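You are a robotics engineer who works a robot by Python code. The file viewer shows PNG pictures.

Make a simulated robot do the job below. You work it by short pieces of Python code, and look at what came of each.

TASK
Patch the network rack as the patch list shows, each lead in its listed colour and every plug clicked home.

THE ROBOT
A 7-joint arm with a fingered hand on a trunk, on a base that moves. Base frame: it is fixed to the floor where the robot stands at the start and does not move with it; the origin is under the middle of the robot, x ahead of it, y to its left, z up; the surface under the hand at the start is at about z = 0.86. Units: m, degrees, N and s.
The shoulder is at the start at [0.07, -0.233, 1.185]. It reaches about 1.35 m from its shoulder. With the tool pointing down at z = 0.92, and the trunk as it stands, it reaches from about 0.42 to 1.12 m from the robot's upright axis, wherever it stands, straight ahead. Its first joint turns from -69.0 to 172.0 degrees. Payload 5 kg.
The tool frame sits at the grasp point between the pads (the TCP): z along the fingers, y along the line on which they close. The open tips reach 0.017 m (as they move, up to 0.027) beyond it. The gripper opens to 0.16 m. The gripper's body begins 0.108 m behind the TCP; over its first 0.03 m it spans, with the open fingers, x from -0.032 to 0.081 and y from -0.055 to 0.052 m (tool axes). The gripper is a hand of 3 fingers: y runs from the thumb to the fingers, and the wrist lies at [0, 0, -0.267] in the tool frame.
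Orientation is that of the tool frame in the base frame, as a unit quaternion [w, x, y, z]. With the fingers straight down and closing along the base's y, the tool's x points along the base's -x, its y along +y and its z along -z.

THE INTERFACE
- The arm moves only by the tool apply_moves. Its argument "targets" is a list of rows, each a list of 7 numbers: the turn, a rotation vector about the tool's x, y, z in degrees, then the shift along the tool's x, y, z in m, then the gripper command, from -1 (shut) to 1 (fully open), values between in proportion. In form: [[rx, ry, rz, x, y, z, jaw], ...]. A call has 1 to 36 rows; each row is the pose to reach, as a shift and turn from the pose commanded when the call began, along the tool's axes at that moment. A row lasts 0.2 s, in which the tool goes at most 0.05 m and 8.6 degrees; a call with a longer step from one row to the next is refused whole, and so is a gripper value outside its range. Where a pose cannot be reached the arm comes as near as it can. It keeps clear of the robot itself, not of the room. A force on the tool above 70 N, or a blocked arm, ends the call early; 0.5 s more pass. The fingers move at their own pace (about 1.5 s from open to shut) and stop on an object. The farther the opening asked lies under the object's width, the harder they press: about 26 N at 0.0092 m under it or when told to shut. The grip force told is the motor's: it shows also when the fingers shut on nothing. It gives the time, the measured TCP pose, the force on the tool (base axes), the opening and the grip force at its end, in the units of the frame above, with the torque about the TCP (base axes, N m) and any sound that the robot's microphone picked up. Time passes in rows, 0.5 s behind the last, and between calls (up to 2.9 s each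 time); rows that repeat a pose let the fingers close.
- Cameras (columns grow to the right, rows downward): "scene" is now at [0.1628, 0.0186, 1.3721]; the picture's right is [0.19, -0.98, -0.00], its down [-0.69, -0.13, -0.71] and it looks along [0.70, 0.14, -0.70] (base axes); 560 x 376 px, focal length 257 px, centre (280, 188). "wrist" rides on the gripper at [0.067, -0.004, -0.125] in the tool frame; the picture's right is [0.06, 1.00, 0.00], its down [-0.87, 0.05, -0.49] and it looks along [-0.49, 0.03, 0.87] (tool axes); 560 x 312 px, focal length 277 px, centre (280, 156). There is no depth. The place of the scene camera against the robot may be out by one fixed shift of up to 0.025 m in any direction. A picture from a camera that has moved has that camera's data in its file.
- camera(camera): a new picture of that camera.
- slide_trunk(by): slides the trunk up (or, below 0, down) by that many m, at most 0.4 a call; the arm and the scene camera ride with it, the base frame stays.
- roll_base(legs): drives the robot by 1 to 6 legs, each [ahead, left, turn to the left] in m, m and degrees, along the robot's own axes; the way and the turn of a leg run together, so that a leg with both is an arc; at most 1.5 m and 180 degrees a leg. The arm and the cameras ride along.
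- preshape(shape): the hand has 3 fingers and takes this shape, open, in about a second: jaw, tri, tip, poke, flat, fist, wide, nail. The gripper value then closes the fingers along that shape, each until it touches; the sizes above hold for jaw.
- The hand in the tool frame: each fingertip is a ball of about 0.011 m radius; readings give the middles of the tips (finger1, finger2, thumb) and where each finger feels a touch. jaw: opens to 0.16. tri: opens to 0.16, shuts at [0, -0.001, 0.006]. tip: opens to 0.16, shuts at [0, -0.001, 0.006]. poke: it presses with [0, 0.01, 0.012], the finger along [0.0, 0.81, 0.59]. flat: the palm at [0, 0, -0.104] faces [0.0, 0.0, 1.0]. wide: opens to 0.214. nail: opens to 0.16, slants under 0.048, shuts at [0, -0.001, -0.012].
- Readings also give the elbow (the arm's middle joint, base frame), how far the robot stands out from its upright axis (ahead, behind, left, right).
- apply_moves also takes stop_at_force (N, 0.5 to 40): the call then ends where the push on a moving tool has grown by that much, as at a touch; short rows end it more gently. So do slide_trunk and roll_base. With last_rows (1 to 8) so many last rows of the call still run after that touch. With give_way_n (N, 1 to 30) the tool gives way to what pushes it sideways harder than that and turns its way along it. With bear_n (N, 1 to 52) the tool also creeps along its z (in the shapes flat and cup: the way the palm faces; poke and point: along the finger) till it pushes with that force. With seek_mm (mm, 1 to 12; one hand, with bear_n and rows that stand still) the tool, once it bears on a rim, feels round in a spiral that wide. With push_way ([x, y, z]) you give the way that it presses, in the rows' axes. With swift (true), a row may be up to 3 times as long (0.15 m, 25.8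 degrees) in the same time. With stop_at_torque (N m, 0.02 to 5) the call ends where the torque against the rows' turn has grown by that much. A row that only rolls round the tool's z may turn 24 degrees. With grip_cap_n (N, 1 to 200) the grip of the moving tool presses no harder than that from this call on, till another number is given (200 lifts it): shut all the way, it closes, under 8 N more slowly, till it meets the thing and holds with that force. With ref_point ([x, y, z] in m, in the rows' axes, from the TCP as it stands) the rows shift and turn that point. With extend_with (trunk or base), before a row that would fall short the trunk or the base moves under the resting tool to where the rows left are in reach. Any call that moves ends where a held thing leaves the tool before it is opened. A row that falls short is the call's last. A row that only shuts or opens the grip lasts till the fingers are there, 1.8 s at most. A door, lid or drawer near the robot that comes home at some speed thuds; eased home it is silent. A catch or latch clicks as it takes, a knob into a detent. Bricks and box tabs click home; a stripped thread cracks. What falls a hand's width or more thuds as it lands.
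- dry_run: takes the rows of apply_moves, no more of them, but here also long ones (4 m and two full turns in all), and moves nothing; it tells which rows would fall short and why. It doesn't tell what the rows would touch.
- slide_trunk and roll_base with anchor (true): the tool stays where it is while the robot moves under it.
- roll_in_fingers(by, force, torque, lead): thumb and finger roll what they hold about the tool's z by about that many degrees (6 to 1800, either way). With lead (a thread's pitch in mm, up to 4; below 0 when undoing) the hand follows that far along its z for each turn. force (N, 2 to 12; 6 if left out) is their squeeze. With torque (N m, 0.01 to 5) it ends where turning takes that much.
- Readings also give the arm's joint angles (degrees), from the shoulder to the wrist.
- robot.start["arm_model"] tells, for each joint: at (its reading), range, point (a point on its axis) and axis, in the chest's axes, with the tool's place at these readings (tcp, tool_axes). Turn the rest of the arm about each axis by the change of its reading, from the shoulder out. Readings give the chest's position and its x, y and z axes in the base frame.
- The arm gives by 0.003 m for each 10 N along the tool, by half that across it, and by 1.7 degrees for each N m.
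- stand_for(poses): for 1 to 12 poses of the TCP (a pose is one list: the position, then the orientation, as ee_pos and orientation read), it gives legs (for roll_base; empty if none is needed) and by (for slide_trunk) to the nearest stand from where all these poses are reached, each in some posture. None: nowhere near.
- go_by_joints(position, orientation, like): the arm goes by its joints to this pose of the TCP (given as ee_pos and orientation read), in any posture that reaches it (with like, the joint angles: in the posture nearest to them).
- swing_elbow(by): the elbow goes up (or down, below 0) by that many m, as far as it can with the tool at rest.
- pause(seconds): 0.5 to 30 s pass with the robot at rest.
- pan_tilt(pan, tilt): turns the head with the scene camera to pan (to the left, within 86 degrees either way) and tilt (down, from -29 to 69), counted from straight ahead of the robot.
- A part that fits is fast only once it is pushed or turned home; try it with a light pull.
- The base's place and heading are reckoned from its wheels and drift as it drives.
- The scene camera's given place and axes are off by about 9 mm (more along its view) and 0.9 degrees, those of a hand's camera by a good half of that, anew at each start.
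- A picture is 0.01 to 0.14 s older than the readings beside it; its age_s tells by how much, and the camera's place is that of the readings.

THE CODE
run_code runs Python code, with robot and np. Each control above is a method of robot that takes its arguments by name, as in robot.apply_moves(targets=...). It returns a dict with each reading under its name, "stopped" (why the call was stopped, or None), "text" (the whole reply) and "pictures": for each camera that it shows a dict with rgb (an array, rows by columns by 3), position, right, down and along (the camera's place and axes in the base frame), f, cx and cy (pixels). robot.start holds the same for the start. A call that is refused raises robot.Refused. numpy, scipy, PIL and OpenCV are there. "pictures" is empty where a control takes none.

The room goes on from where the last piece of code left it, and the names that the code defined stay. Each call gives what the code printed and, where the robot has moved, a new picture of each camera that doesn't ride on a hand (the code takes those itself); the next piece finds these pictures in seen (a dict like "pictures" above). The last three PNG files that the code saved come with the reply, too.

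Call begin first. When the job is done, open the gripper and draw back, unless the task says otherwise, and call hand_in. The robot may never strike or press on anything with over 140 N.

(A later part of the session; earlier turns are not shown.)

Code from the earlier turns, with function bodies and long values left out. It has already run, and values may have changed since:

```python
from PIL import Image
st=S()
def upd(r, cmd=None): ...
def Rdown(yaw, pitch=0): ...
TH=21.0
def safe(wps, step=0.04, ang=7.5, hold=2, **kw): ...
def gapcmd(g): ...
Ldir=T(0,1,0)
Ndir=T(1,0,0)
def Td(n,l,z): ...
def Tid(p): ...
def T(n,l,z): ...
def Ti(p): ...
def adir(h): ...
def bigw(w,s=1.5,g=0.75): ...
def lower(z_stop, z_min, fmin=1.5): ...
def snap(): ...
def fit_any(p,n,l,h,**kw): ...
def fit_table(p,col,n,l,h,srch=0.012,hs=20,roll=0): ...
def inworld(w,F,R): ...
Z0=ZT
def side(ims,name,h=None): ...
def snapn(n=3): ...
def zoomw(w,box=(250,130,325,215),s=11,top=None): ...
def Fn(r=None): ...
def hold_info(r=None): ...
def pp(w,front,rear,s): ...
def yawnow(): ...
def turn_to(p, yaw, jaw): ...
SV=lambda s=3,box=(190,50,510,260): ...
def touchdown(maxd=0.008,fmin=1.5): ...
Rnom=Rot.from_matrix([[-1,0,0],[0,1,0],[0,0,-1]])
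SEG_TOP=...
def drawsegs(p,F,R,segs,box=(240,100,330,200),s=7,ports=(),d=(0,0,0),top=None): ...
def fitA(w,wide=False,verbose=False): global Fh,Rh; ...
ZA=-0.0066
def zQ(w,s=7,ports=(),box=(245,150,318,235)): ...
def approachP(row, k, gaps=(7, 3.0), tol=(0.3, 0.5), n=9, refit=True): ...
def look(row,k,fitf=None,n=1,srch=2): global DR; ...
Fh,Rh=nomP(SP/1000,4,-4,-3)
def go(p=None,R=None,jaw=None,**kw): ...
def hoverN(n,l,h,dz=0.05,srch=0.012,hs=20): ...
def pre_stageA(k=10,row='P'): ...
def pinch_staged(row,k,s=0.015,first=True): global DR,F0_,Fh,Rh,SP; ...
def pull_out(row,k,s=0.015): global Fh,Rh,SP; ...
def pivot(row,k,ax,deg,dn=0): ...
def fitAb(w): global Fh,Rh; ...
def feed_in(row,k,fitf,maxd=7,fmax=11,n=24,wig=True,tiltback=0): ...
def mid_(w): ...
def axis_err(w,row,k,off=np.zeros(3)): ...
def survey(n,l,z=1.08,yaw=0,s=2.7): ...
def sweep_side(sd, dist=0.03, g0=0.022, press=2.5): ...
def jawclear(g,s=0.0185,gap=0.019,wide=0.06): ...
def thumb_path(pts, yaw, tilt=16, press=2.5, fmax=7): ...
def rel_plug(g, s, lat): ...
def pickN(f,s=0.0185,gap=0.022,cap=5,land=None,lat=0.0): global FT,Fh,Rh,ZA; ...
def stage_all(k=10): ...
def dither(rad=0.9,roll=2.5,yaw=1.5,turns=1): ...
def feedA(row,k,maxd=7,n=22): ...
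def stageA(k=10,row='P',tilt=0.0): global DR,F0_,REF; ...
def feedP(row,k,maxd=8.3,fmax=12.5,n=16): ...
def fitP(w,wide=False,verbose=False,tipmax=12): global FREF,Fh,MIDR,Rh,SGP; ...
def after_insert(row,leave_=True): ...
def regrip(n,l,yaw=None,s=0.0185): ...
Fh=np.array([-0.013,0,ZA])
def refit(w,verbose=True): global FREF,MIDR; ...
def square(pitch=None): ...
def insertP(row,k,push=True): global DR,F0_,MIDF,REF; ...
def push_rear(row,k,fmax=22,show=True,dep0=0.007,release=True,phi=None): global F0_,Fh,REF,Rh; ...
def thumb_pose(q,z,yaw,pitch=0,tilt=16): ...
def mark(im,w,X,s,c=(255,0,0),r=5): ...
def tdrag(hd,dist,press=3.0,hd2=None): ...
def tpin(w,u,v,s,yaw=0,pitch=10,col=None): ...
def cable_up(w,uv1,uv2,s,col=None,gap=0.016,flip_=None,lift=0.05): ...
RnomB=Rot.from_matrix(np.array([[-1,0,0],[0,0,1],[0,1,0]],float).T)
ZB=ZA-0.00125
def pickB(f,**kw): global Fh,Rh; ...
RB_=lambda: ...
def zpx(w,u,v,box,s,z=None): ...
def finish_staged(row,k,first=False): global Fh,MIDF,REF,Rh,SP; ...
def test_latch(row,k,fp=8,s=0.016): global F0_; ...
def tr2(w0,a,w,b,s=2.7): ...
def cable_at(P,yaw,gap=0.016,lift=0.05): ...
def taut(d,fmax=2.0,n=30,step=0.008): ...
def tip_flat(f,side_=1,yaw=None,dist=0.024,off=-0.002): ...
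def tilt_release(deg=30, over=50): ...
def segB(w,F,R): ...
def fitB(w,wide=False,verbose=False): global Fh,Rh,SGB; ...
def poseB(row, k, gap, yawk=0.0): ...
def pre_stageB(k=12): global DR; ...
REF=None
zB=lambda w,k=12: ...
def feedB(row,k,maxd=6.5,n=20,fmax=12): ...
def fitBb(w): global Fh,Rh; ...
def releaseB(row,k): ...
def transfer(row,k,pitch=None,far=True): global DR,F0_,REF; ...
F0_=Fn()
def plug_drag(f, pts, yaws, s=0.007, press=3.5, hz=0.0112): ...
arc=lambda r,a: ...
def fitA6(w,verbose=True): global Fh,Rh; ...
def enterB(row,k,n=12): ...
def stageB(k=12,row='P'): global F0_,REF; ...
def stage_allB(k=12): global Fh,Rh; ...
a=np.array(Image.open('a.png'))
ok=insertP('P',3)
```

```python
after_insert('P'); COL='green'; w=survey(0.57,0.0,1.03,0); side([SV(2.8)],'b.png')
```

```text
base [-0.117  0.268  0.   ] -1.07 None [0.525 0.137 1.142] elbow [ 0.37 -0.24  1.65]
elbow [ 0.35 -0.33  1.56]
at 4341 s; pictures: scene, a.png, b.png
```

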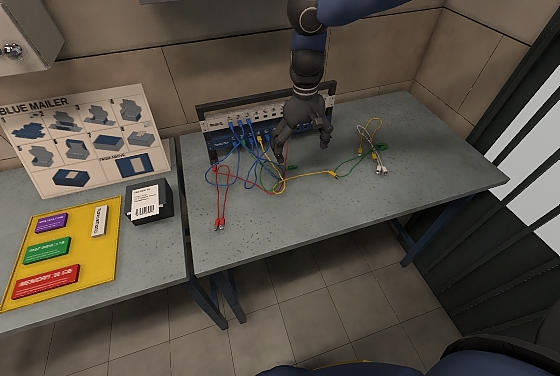

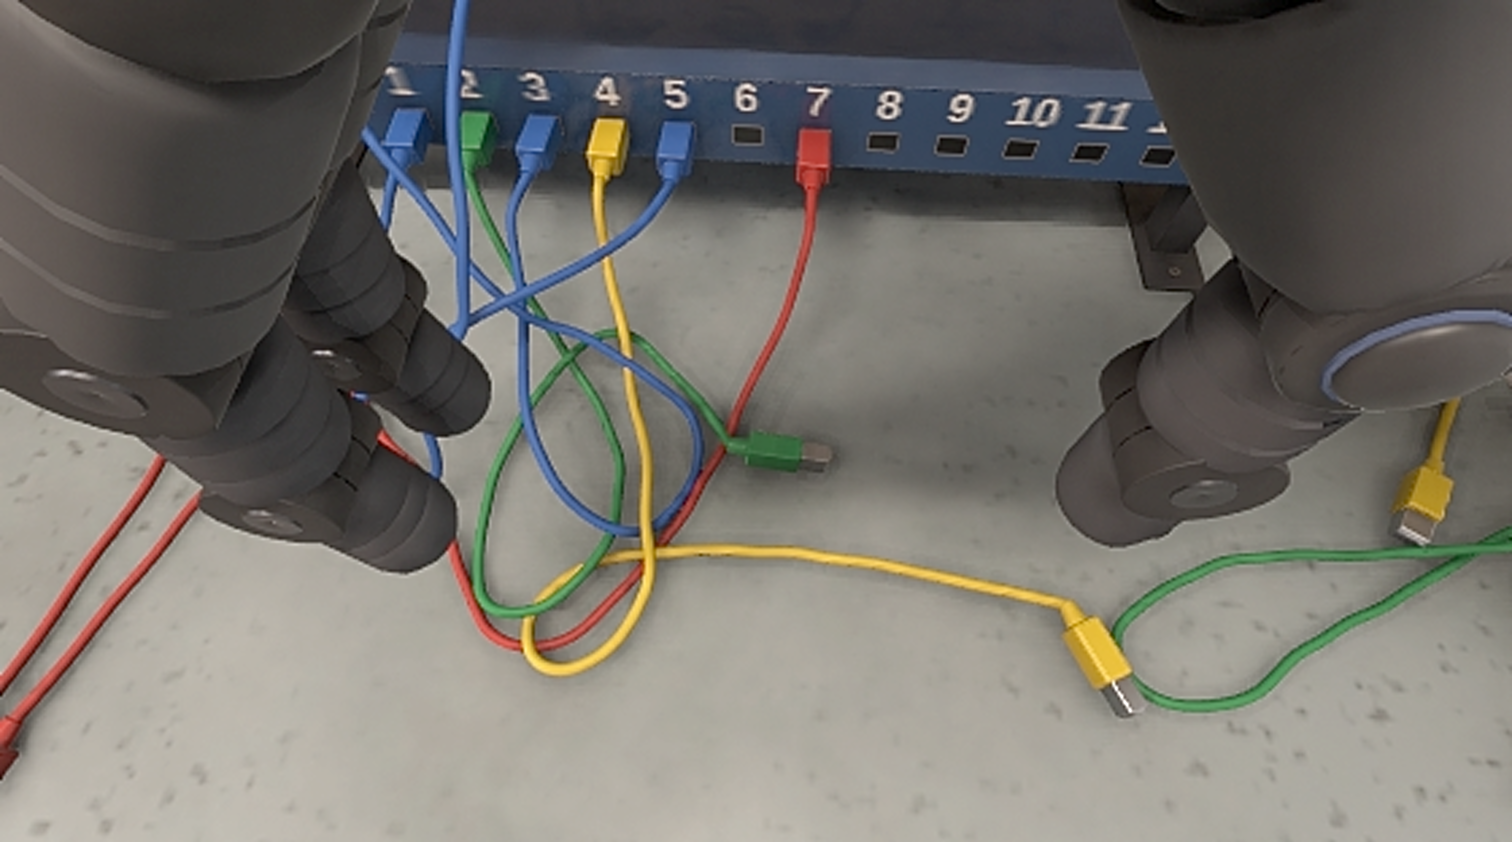

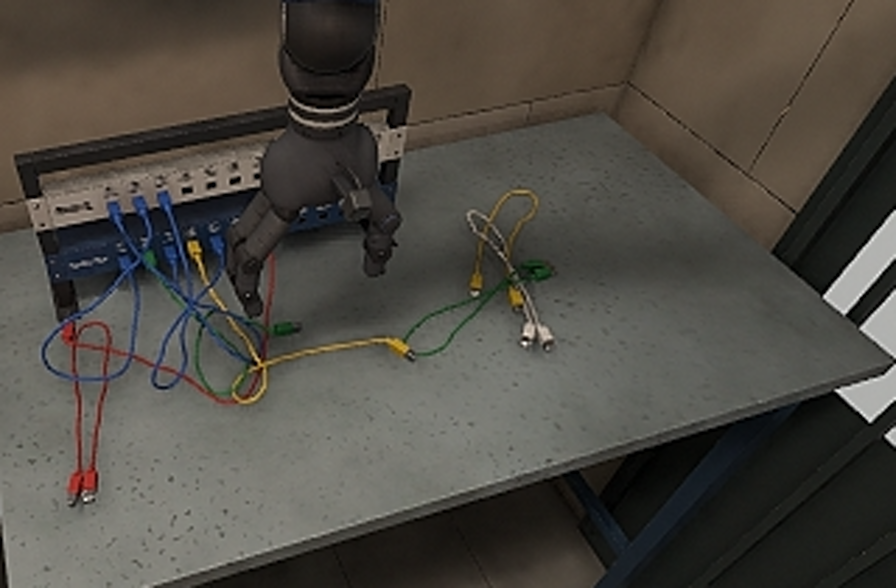

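```python
g=pp(w,(801,452),(750,448),2.7); print(g); w,f=hoverN(*g); side([bigw(w,2.2)],'a.png')
```

```text
(np.float64(0.6559), np.float64(-0.0162), np.float64(-91.6))
flat (0.6551, -0.0151, -93.5, 841.0, 0) side (0.6545, -0.0141, -94.4, 858.0, 90)
at 4345 s; pictures: scene, a.png
```

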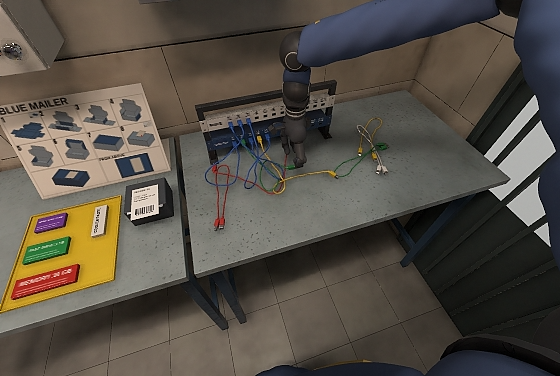

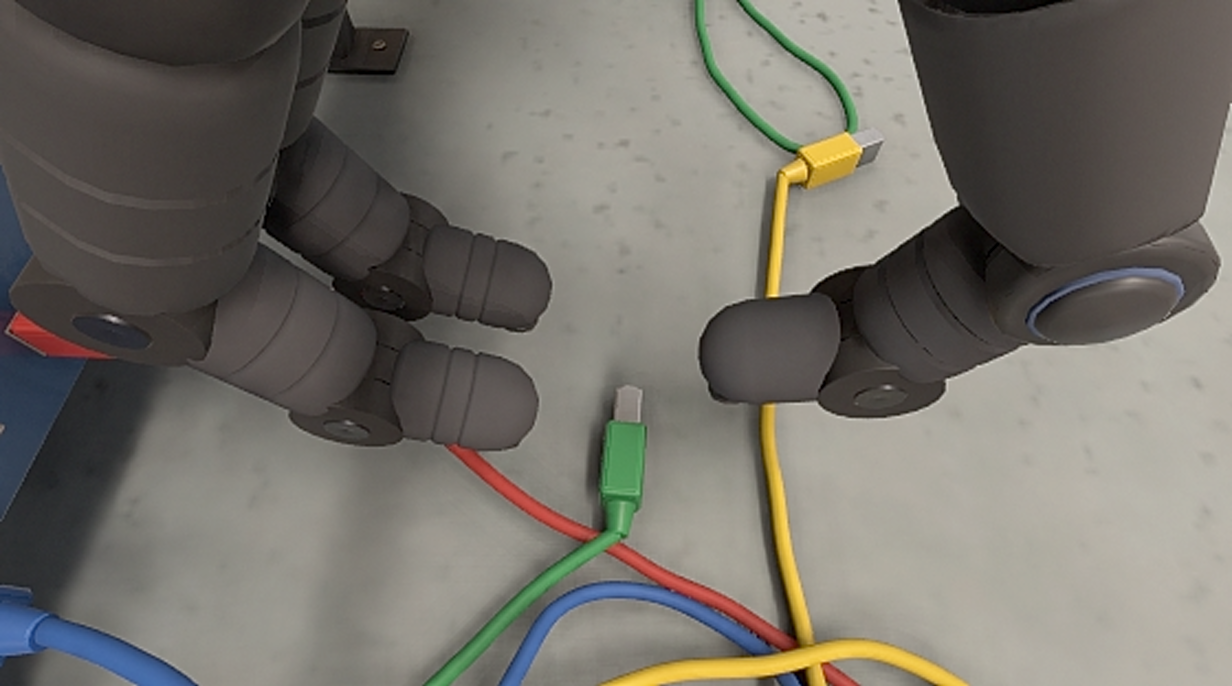

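```python
w=pickB((*f[:4],90),land=-0.012,gap=0.020)
```

```text
corr [ 0.9 -0.9  0. ] (0.6549, -0.0146, -93.8, 1274.3, 90)
down z 0.8590 [-0.5 -0.5  2.7] gap 0.0201 F 0.1 [ 19.7  20.5 -21.7] [None, [-17.0, 18.0, -1.0], [-0.0, -22.0, -1.0]]
corr [3.9 6.8 0. ] (0.6563, -0.0074, -101.4, 1422.3, 90)
z 0.8580 gap 0.0197 F 0.1 [ 19.3  20.5 -21.7] [[12.0, 17.0, -0.0], None, None]
gap 0.0068 F 4.5 [ 13.8  12.9 -16.4] [[11.0, 8.0, -8.0], [-13.0, 5.0, -12.0], [0.0, -7.0, -13.0]]
gap 0.0067 F 5.4 [ 13.2  12.9 -16.4] [[11.0, 6.0, -12.0], [-12.0, 5.0, -12.0], [0.0, -6.0, -13.0]]
side fit 7.28 [-15.   -1.3  -5.4] [12.8 -2.4 -3.1]
at 4364 s; pictures: scene, a.png
```

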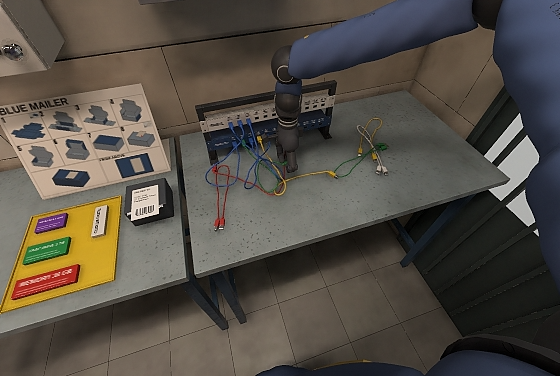

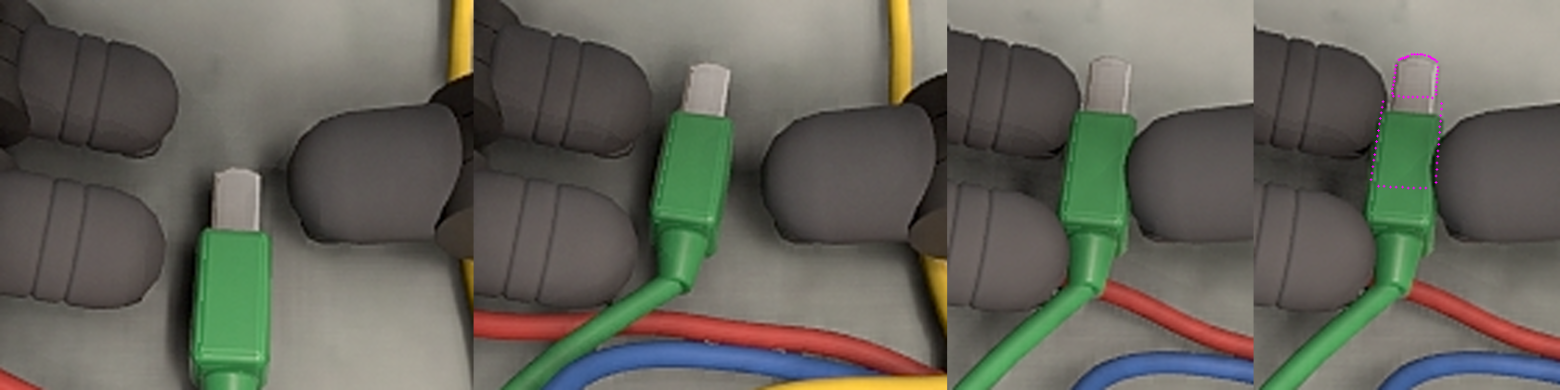

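```python
Fh=np.array([-0.0115,-0.001,ZB]); Rh=RnomB; go(jaw=-1,hold=1,grip_cap_n=8); F0_=Fn(); safe([(T(0.655,-0.14,Z0+0.025),st.R,-1)],step=0.015,stop_at_force=4); print(Fn()-F0_)
w=snap(); st.p=st.p+[0,0,w['tcp'][2]-st.p[2]]; go(st.p+Ldir*0.012,hold=0); lower(Z0+0.006,Z0-0.005,2); w=snap(); F,Rp=inworld(w,Fh,Rh); go(jaw=gapcmd(0.022),hold=5); go(st.p+[0,0,0.035],jaw=gapcmd(0.034),hold=3); w=snap(); f=fit_any(w,*Ti(F)[:2],-94,srch=0.015,hs=30); side([bigw(w,2.2)],'a.png')
```

```text
[ 0.1312 -0.2744  0.06  ]
flat (0.6565, -0.1121, -83.8, 966.1, 0) side (0.6564, -0.1111, -84.7, 1195.3, 90)
at 4386 s; pictures: scene, a.png
```

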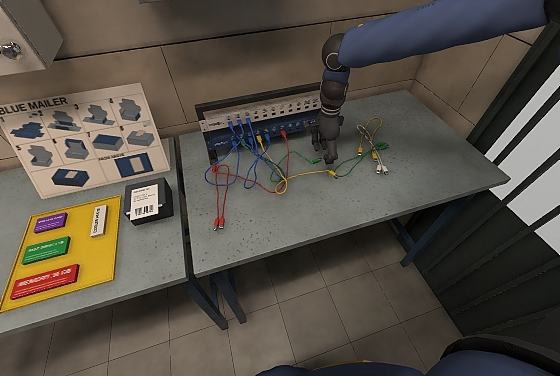

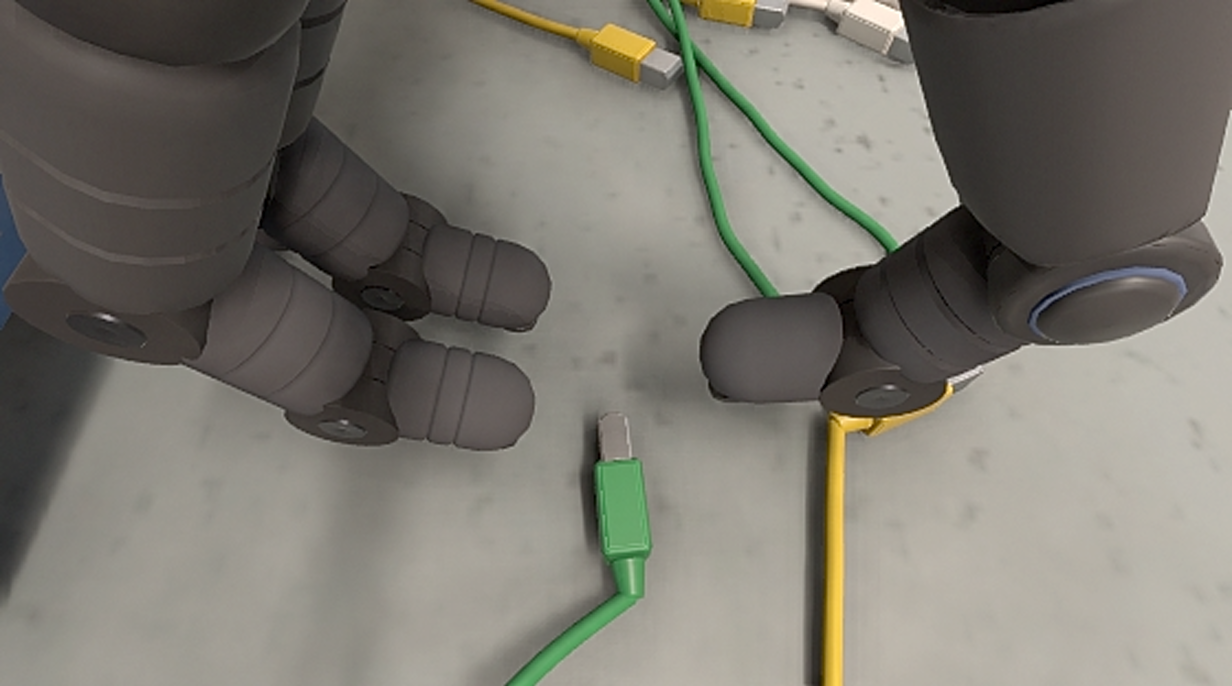

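```python
w=pickB((*f[:4],90),land=0.010,gap=0.020,s=0.019)
```

```text
corr [-0.   1.7  0. ] (0.6566, -0.1095, -85.3, 1089.7, 90)
down z 0.8585 [1.1 0.6 2.5] gap 0.0203 F 0.1 [ 20.8  21.  -21.2] [[16.0, 19.0, -2.0], [-15.0, 18.0, -2.0], [0.0, -21.0, -2.0]]
corr [-0.7  5.9  0. ] (0.6555, -0.1016, -82.2, 1374.9, 90)
z 0.8589 gap 0.0204 F 0.1 [ 19.9  20.2 -21.8] [[15.0, 20.0, -2.0], [-14.0, 20.0, -2.0], None]
gap 0.0093 F 4.9 [ 10.8  16.4 -18. ] [[13.0, 6.0, -8.0], [-13.0, 10.0, -10.0], [2.0, -10.0, -12.0]]
gap 0.0092 F 5.2 [ 10.8  16.4 -18. ] [[12.0, 3.0, -12.0], [-12.0, 8.0, -12.0], [2.0, -9.0, -13.0]]
side fit 5.18 [-21.3   1.2  -8.9] [-3.2  2.1  0.8]
at 4404 s; pictures: scene, a.png
```

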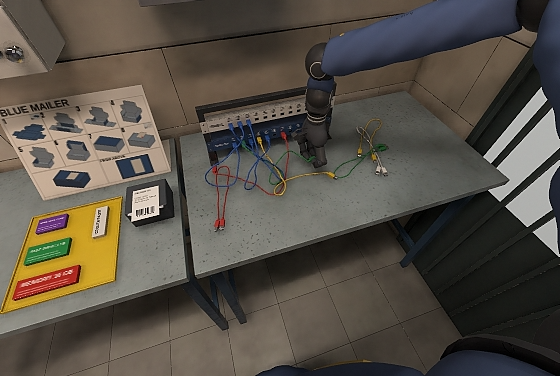

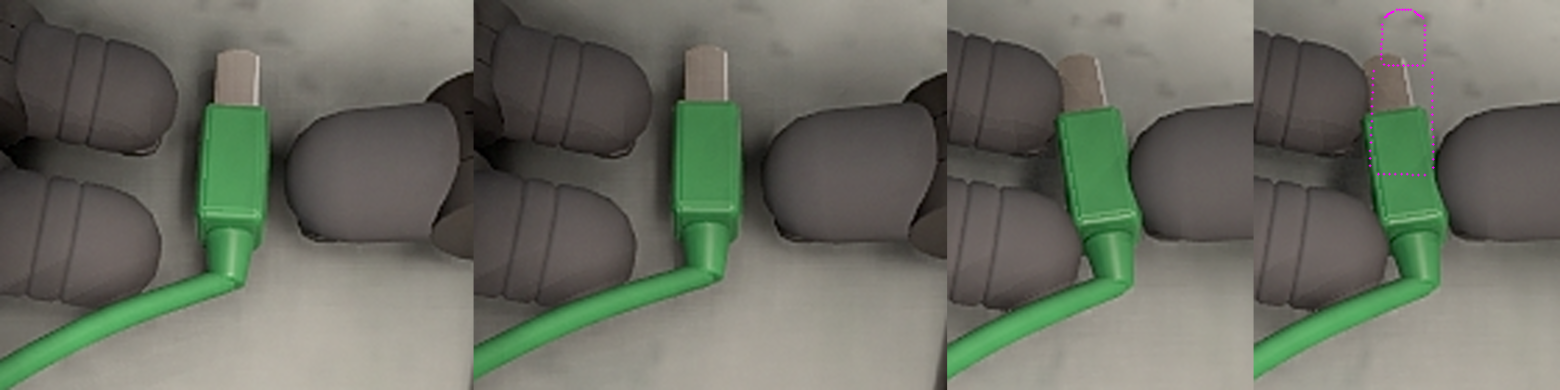

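```python
def relay(n,l,yaw,srch=0.018):
    R=Rdown(TH+yawnow()+((yaw-yawnow()+180)%360-180)); safe([(T(n,l,Z0+0.022),R,-1)],step=0.012); w=snap(); st.p=st.p+[0,0,w['tcp'][2]-st.p[2]]; lower(Z0+0.006,Z0-0.005,2); w=snap(); F,Rp=inworld(w,Fh,Rh)
    go(jaw=gapcmd(0.022),hold=5); go(st.p+[0,0,0.035],jaw=gapcmd(0.034),hold=3); w=snap(); f=fit_any(w,*Ti(F)[:2],yaw,srch=srch,hs=30); side([bigw(w,2.2)],'a.png'); return w,f
Fh=np.array([-0.0125,0,ZB]); Rh=RnomB; print(st.r['joint angles'],Ti(st.p)); safe([(T(0.675,-0.14,Z0+0.022),Rdown(TH-108),-1)],step=0.012); print(st.r['joint angles']); w,f=relay(0.675,-0.135,-112)
```

```text
[98.4, 43.8, -122.5, 97.0, -63.0, 2.6, 136.1] [ 0.6556 -0.0832  0.8826]
[96.7, 46.7, -120.4, 92.0, -64.6, 3.3, 151.6]
flat (0.6727, -0.1147, -77.6, 966.6, 0) side (0.673, -0.114, -77.8, 1229.7, 90)
at 4417 s; pictures: scene, a.png
```

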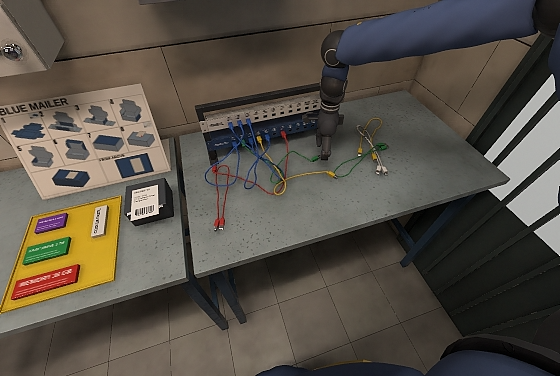

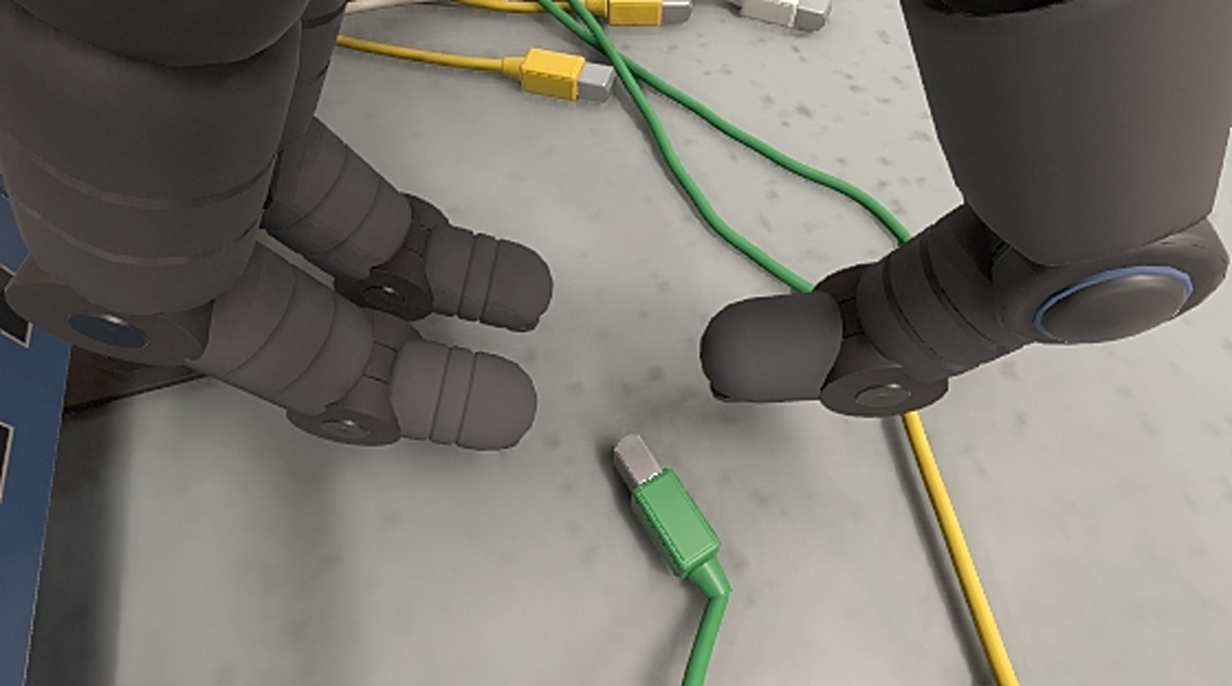

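```python
w=pickB((*f[:4],90),gap=0.023,s=0.0185)
```

```text
corr [-0.2 -0.2  0. ] (0.6727, -0.1127, -77.5, 1021.5, 90)
down z 0.8591 [-1.4 -1.   4.6] gap 0.0229 F 0.1 [ 22.6  22.2 -22.8] [[15.0, 19.0, -2.0], [-15.0, 19.0, -2.0], [-0.0, -23.0, -1.0]]
gap 0.009 F 5.0 [ 11.3  14.8 -17.8] [[11.0, 7.0, -6.0], [-15.0, 7.0, -10.0], [1.0, -9.0, -12.0]]
gap 0.0076 F 4.9 [ 11.3  14.8 -17.5] [[10.0, 4.0, -12.0], [-15.0, 6.0, -13.0], [-0.0, -7.0, -12.0]]
side fit 10.53 [-15.    0.7  -7.7] [-1.5 -0.2  3.8]
at 4432 s; pictures: scene, a.png
```

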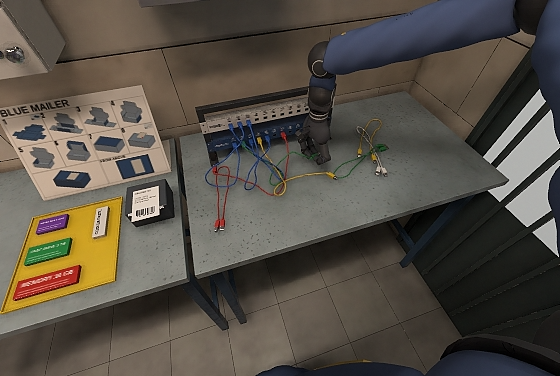

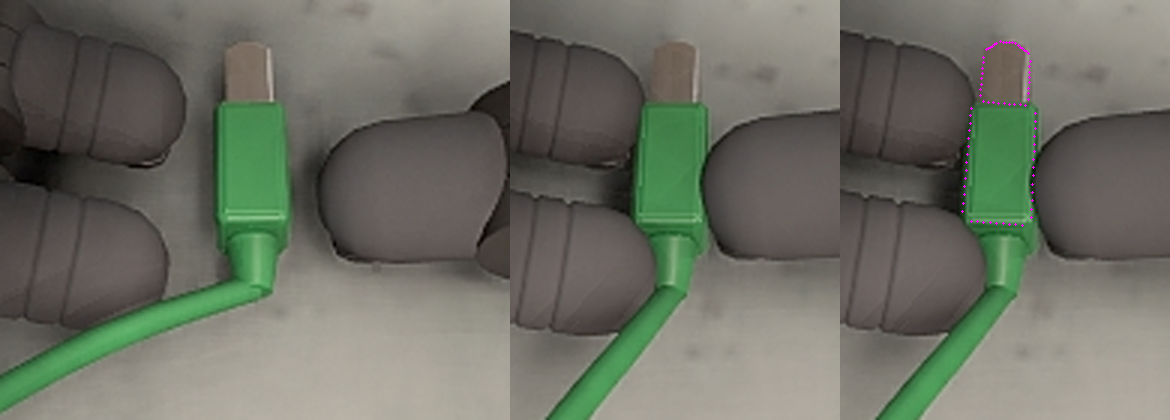

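```python
def repinch(s=0.019,gap=0.021,mode='B'):
    global Fh,Rh
    w=snap(); st.p=st.p+[0,0,w['tcp'][2]-st.p[2]]; lower(Z0+0.006,Z0-0.005,1.5); w=snap(); F,Rp=inworld(w,Fh,Rh); go(jaw=gapcmd(gap),hold=4); go(st.p+[0,0,0.002],hold=2); w=snap(); ims=[zoomw(w,(200,95,370,235),3,230)]
    g=fit_table(w,COL,*Ti(F)[:2],yawnow(),srch=0.012,hs=30,roll=90 if mode=='B' else 0); print(g); R=Rdown(TH+yawnow()+((g[2]-yawnow()+180)%360-180))
    d=T(g[0],g[1],0)-adir(g[2])*s-w['tcp']; d[2]=0; print('corr',(Tid(d)*1000).round(1)); go(st.p+d,R,step=0.005,ang=4,hold=2); touchdown(0.005,2.0); w=snap(); ims.append(zoomw(w,(200,95,370,235),3,230))
    upd(robot.apply_moves(targets=[[0,0,0,0,0,0,-1]]*8,grip_cap_n=5,bear_n=3)); st.jaw=-1; go(st.p+[0,0,0.024],step=0.008,hold=3); w=snapn(2); hold_info()
    if mode=='B': Fh,Rh=np.array([-s+0.001,-0.001,ZB]),RnomB; fitB(w,True,True); sg=SGB
    else: Fh,Rh=np.array([-s+0.001,-0.001,ZA]),Rnom; fitA(w,True,True); sg=SEG_TOP
    side(ims+[drawsegs(w,Fh,Rh,sg,box=(230,95,340,235),s=3,top=230)],'a.png'); return w
go(jaw=-1,hold=1,grip_cap_n=8); safe([(T(0.68,-0.15,Z0+0.02),Rdown(TH-122),-1)],step=0.012,hold=5); print(st.r['joint angles']); safe([(T(0.675,-0.135,Z0+0.018),Rdown(TH-105),-1)],step=0.012); w=repinch()
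```

```text
[94.1, 47.5, -116.7, 89.9, -66.5, 2.3, 163.2]
(0.6717, -0.1345, -122.9, 1629.7, 90)
corr [ 5.8 15.7  0. ]
gap 0.0063 F 5.7 [ 11.4  12.4 -16.5] [[12.0, 3.0, -12.0], [-14.0, 3.0, -12.0], [-1.0, -7.0, -13.0]]
side fit 11.08 [-18.9  -2.6  -7. ] [ 6.3 -5.9  0.7]
at 4454 s; pictures: scene, a.png
```

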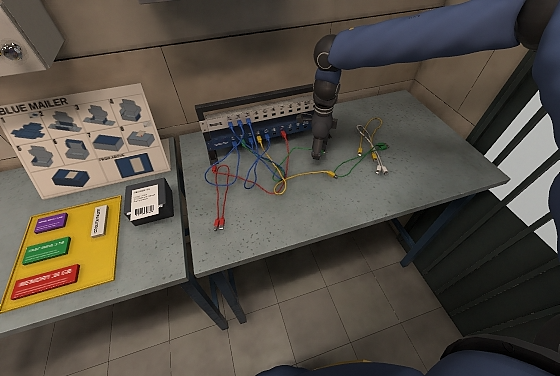

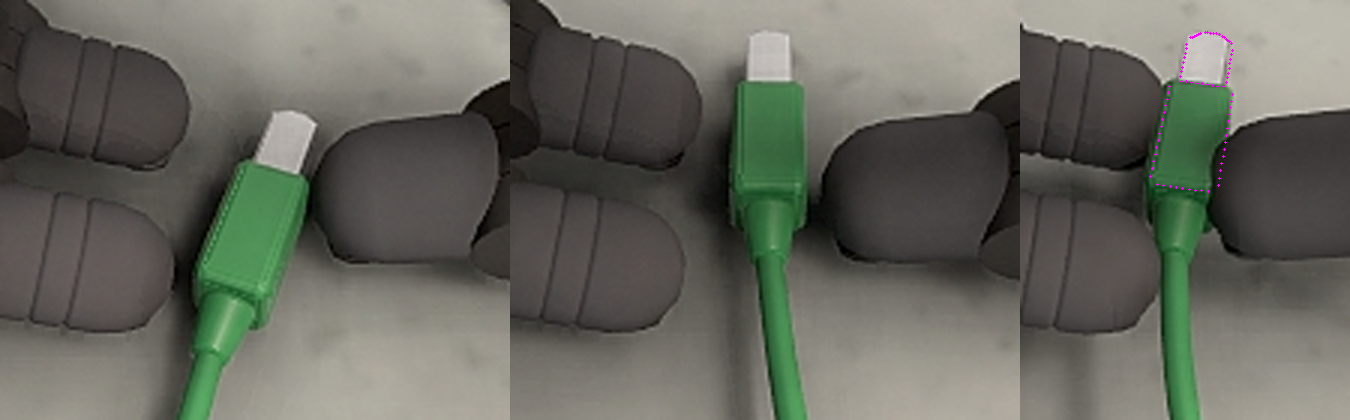

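```python
go(st.p+Td(-0.02,0,0.03),hold=0); w=stage_allB()
```

```text
side fit 12.05 [-19.1  -2.3  -7.2] [ 6.1 -1.9 -1.9]
[ 0.18 -0.46  1.23] 0.100
gap 0.0056 F 7.6 [ 11.4  12.4 -16. ] [[12.0, 3.0, -12.0], [-14.0, 4.0, -12.0], [-1.0, -7.0, -13.0]]
side fit 14.50 [-19.2  -2.5  -7.5] [ 3.2 -2.7 -2.6]
side fit 14.46 [-19.2  -2.6  -7.6] [ 2.7 -4.9 -1.9]
[ 2.5975 -1.0984  1.4627] (np.float64(1.338875088003753), np.float64(34.3883186104121)) (array([0.0319, 0.    , 0.0017]), array([-0.571 , -2.4843,  0.4334]))
approach 19.7(-3.7,0.6) 7.3(2.1,1.0) 7.0(1.6,0.2) [-0.6 -2.  -1.7]
side fit 12.92 [-19.2  -2.8  -7.5] [ 3.4 -4.5 -4.9]
approach 7.3(1.0,-0.2) 3.7(-0.9,0.0) 3.0(-0.7,0.5) 1.4(0.4,0.4) [ 0.5  0.5 -3. ]
enter -1.1(0.3,0.6)F[0.0, 0.3, 0.2] 0.4(0.6,-0.4)F[-0.1, -0.4, -0.3] 1.6(1.2,-0.5)F[-2.1, -1.1, 0.5]
2.1(0.2,0.4)F[-2.9, -1.1, 0.6] 3.1(0.9,0.8)F[-3.1, -0.7, -0.5] 3.7(0.5,0.8)F[-4.4, -0.1, -0.7] 3.8(0.5,1.2)F[-5.4, -0.1, -1.3] d 4.8(1.1,1.8)F[-0.7, -0.0, -0.4] 5.4(0.4,1.7)F[-2.6, -0.7, -0.1] 6.0(1.1,2.3)F[-7.2, -0.2, -1.0] 7.0(1.2,2.6)F[-7.1, -0.2, 0.4] deep
gap 0.0051 F 8.5 [ 11.8  11.8 -15.7] [[12.0, 3.0, -11.0], [-14.0, 3.0, -12.0], [-1.0, -7.0, -13.0]]
rack [ 2.7 -2.   2. ] [ 1.3 40.1] plug 10.5 [-0.1  0.1 -0.4 -1.3 -2.6  1.2]
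rack [ 3.5 -2.2  1.9] [ 1.3 29. ] plug 8.6 [ 1.1  0.9  0.4  1.3 -0.1 -0.6]
corr [1.1 0.1 0.9] depth 6.5
rack [ 3.4 -1.8  1.6] [ 1.3 30.2] plug 8.4 [ 2.   0.4  0.4  2.  -0.1  0.2]
corr [ 2.9 -1.3  0.6] depth 8.5
gap 0.0012 F 22.1 [ 10.6  -2.5 -13.9] [[10.0, 4.0, 6.0], None, [2.0, -7.0, 4.0]]
[np.float64(6.2), np.float64(2.8), np.float64(-0.0), np.float64(0.0), np.float64(0.9)] gap 0.0007 F 22.1 [ 11.2  -2.5 -13. ] [[11.0, 5.0, 6.0], None, [2.0, -5.0, 4.0]]
pinch fit 0.60 [15.  -0.4 -0.3] [ 2.  -4.7 -4.2]
at 4540 s; pictures: scene, a.png, b.png
```

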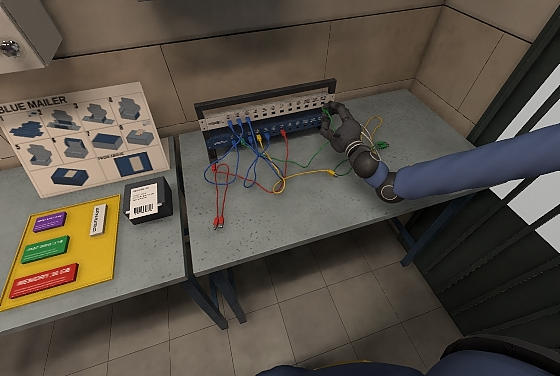

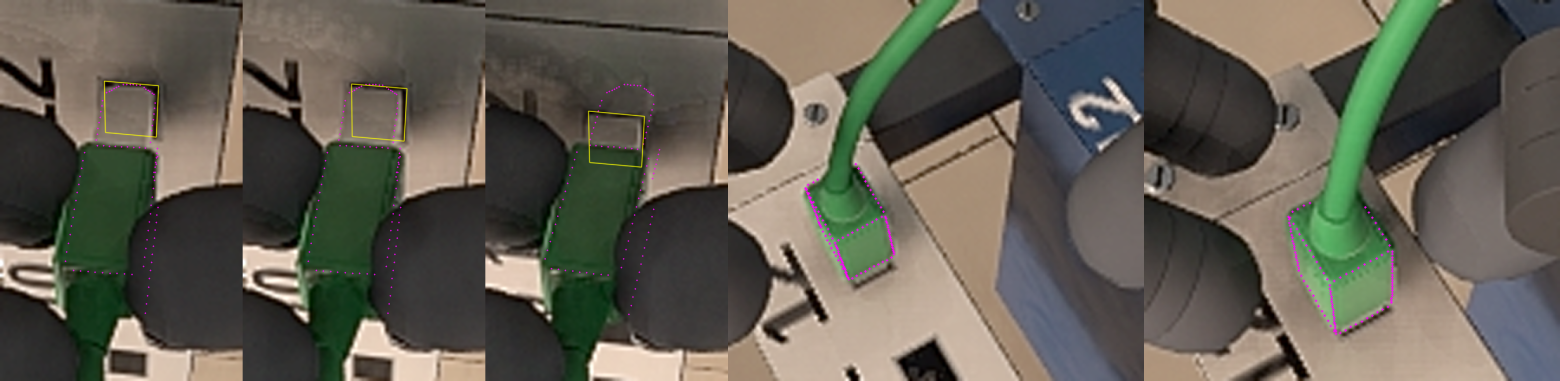

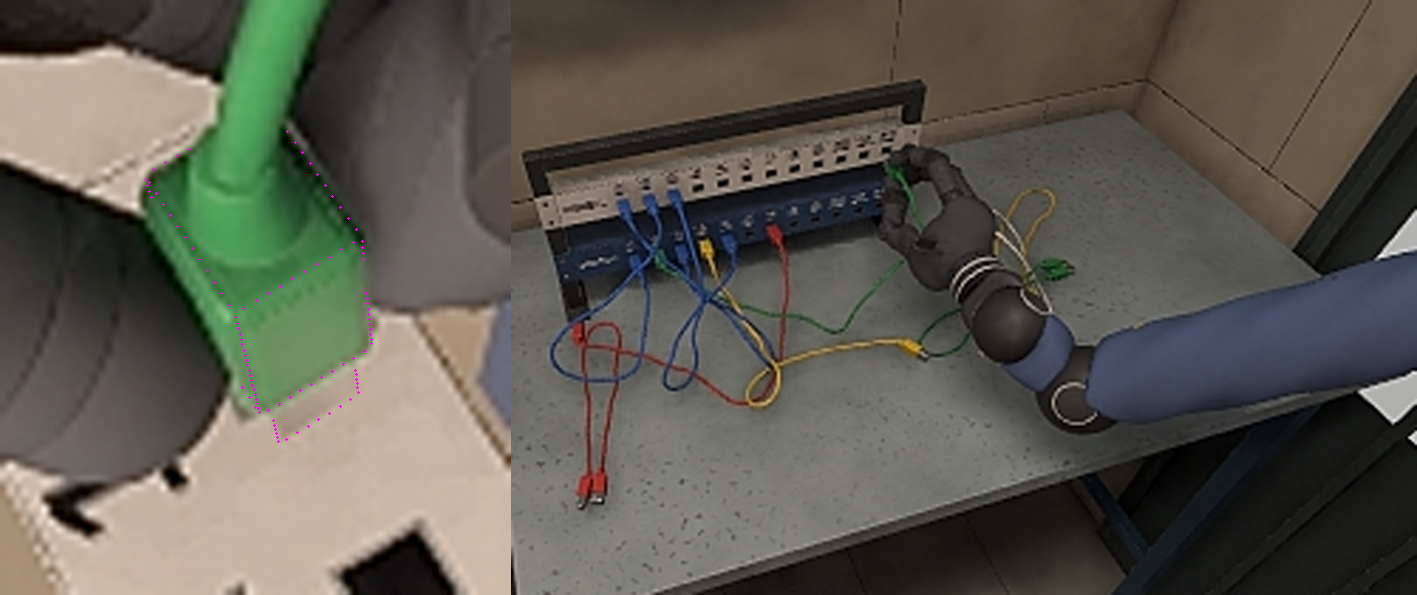

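```python
w=transfer('P',4); a=np.array(Image.open('a.png')); w=snapn(3); fitP(w,True,True); side([zQ(w,7),zoomw(w,(245,155,318,240),7,200)],'b.png')
```

```text
elbow [ 0.25 -0.44  1.33] [86.6, 58.4, -146.7, 113.3, 78.3, -38.4, 92.6] arm clear 0.059
base [-0.368  0.266  0.   ] -1.37 None [ 0.696 -0.17   1.025] elbow [ 0.1  -0.36  1.35]
elbow [ 0.12 -0.34  1.37] [92.0, 42.0, -146.0, 83.2, 50.7, -43.1, 130.2] arm clear 0.099
gap 0.0008 F 22.3 [ 11.2  -2.5 -13. ] [[11.0, 5.0, 6.0], None, [3.0, -7.0, 4.0]]
anchor [-0.1 -3.1  2.3] [ 1.2 28.2]
pinch fit 0.73 [15.  -0.4 -0.3] [ 1.8 -4.8 -4. ]
gap 0.0008 F 22.3 [ 11.2  -2.5 -13. ] [[11.0, 5.0, 6.0], None, [3.0, -7.0, 4.0]]
pinch fit 0.71 [15.  -0.4 -0.3] [ 1.7 -4.8 -3.8]
at 4555 s; pictures: scene, a.png, b.png
```

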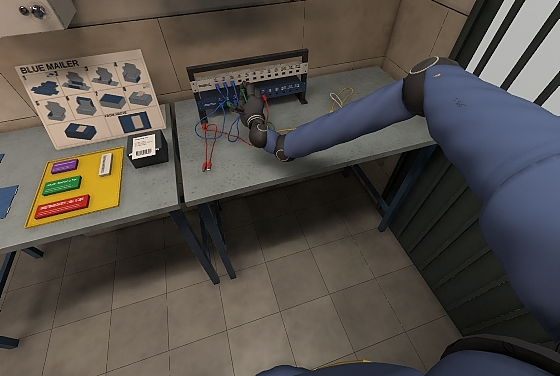

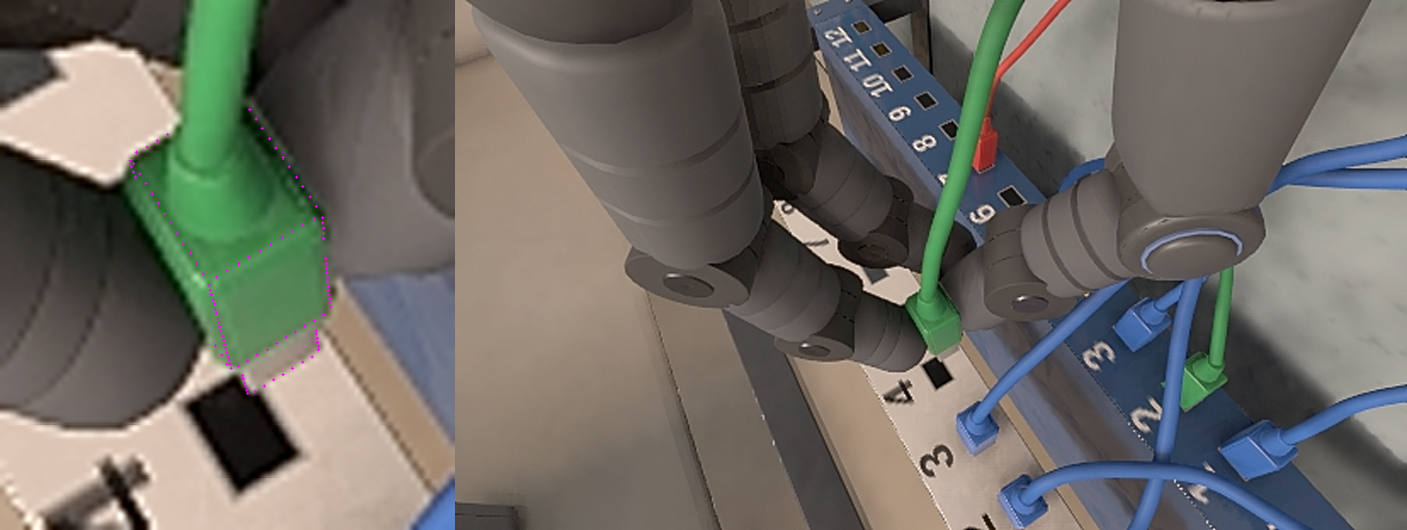

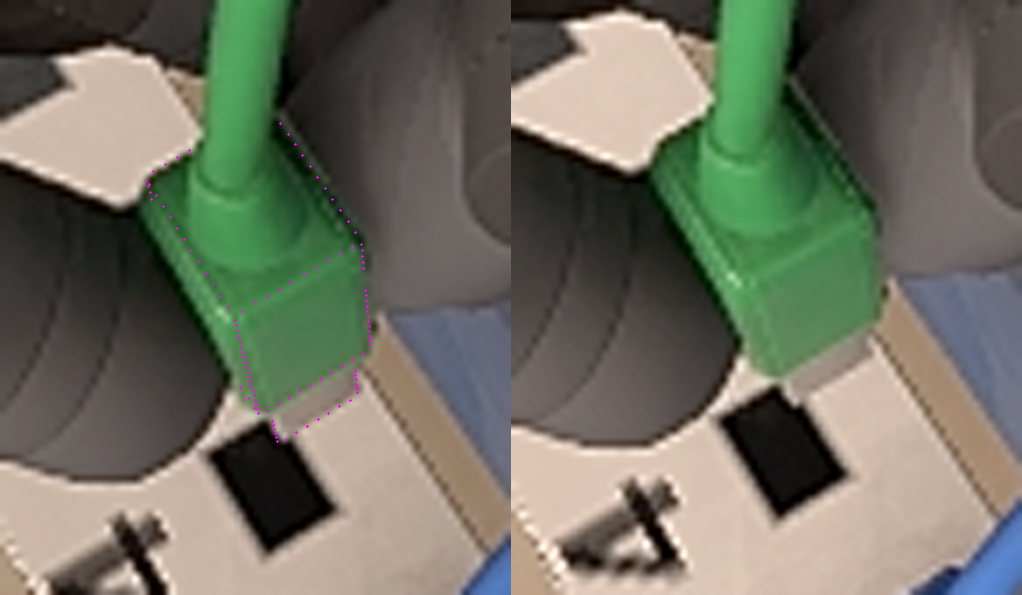

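```python
ok=insertP('P',4); print(ok)
```

```text
pinch fit 0.72 [15.  -0.4 -0.3] [ 1.7 -4.8 -3.8]
approach 41.2(7.6,6.7) 12.0(2.9,1.1) 9.9(1.7,0.7) [-0.3 -2.4  0.4]
pinch fit 0.67 [15.  -0.2 -0. ] [ 2.2 -2.8 -3.3]
approach 9.7(0.2,-1.1) 4.4(-0.3,0.5) 2.2(-0.7,0.1) 3.2(-0.9,0.1) 3.6(0.8,0.1) 3.6(-0.4,-0.0) 3.1(-0.7,-0.2) 2.3(-0.1,-0.3) [ 0.  -0.3  0.8]
enter -1.3(-0.5,0.5)F[0.2, -0.1, -0.1] 0.2(0.3,0.0)F[0.1, -0.0, -0.0] 1.2(-0.0,-0.2)F[0.2, -0.1, -0.6] 2.5(0.7,0.5)F[0.1, 0.1, 0.0] 4.3(-0.0,-0.0)F[0.1, -0.0, 0.0] 4.4(-0.3,-0.8)F[-0.4, 0.2, 1.3]
2.5(1.2,-0.2)F[-2.3, 0.9, 1.0] 3.3(1.1,-0.3)F[-2.6, 0.5, 0.8] 4.8(0.8,-0.3)F[-4.4, -0.3, 0.3] 5.1(1.2,-0.2)F[-3.6, 0.8, 0.5] 6.6(0.7,-0.1)F[-5.9, -0.5, 1.0] 7.8(0.3,-0.1)F[-6.3, -0.5, 1.6] 9.1(0.4,0.1)F[-8.0, -0.6, 1.1] deep
gap 0.0007 F 22.3 [ 11.2  -2.5 -13.1] [[11.0, 5.0, 6.0], None, [2.0, -6.0, 4.0]]
rack [ 4.3 -2.1  2. ] [0.6 5.4] plug 9.8 [-0.7  0.  -0.2 -0.6 -1.  -0. ]
gap 0.0 F 5.1 [ 14.4   3.4 -10.1] [[11.0, 6.0, 11.0], None, [2.0, -3.0, 9.0]]
38.5(0.8,-1.4)[-2, 0, 0] 37.7(1.2,-0.8)[-5, -1, 0] 36.1(0.2,0.2)[-9, -1, -1] 35.7(0.1,0.5)[-11, -1, 0] 34.1(0.3,0.5)[-11, -1, 0] 31.9(0.5,0.2)[-9, -1, 0]['heard: snap'] 31.3(0.3,-0.3)[-11, -1, 0] 31.2(0.1,-0.3)[-13, -3, 0] 30.7(0.7,-0.1)[-15, -1, 0] 30.4(0.5,-0.6)[-16, -2, 0] 30.4(0.3,-0.3)[-19, -2, 0] 30.2(0.3,-0.2)[-24, -1, 0] snapped True
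gap 0.0017 F 18.4 [15.5  1.4 -8.4] [[11.0, 9.0, 7.0], None, [2.0, -1.0, 6.0]]
True
at 4600 s; pictures: scene, b.png, a.png
```

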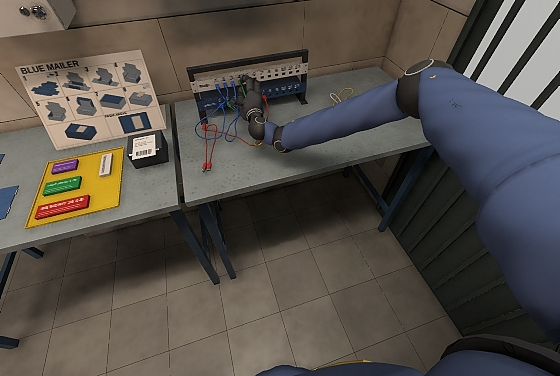

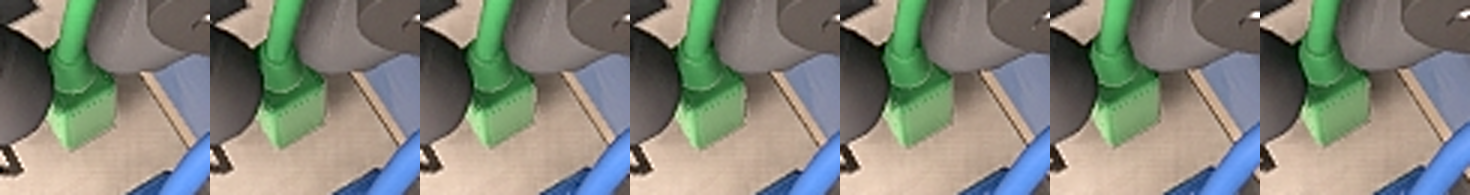

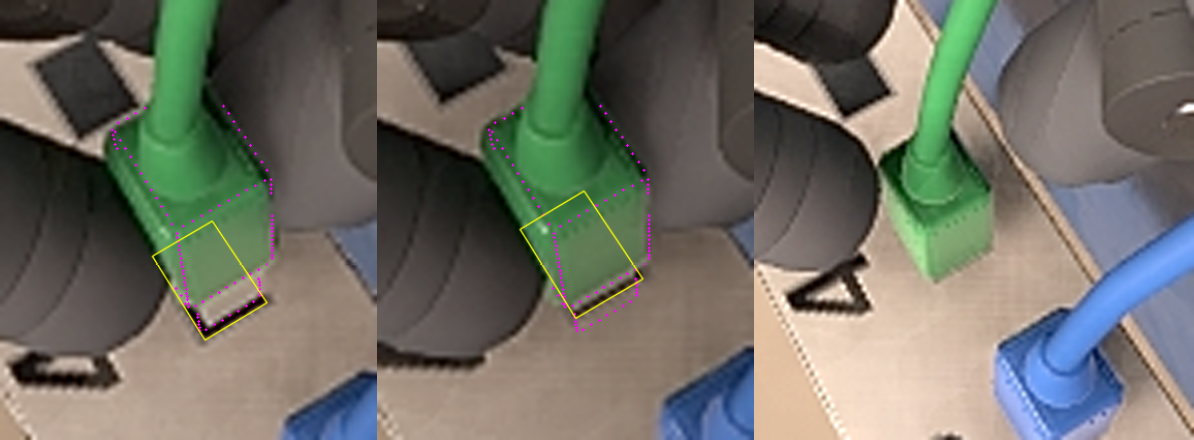

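```python
after_insert('P'); safe(turn_to(T(0.55,-0.05,1.12),0,gapcmd(0.12))); w=survey(0.58,-0.33,1.01,0); side([SV(2.8)],'b.png')
```

```text
base [-0.119  0.273  0.   ] -0.57 None [0.523 0.109 1.141] elbow [ 0.35 -0.26  1.64]
elbow [ 0.19 -0.46  1.49]
at 4629 s; pictures: scene, a.png, b.png
```

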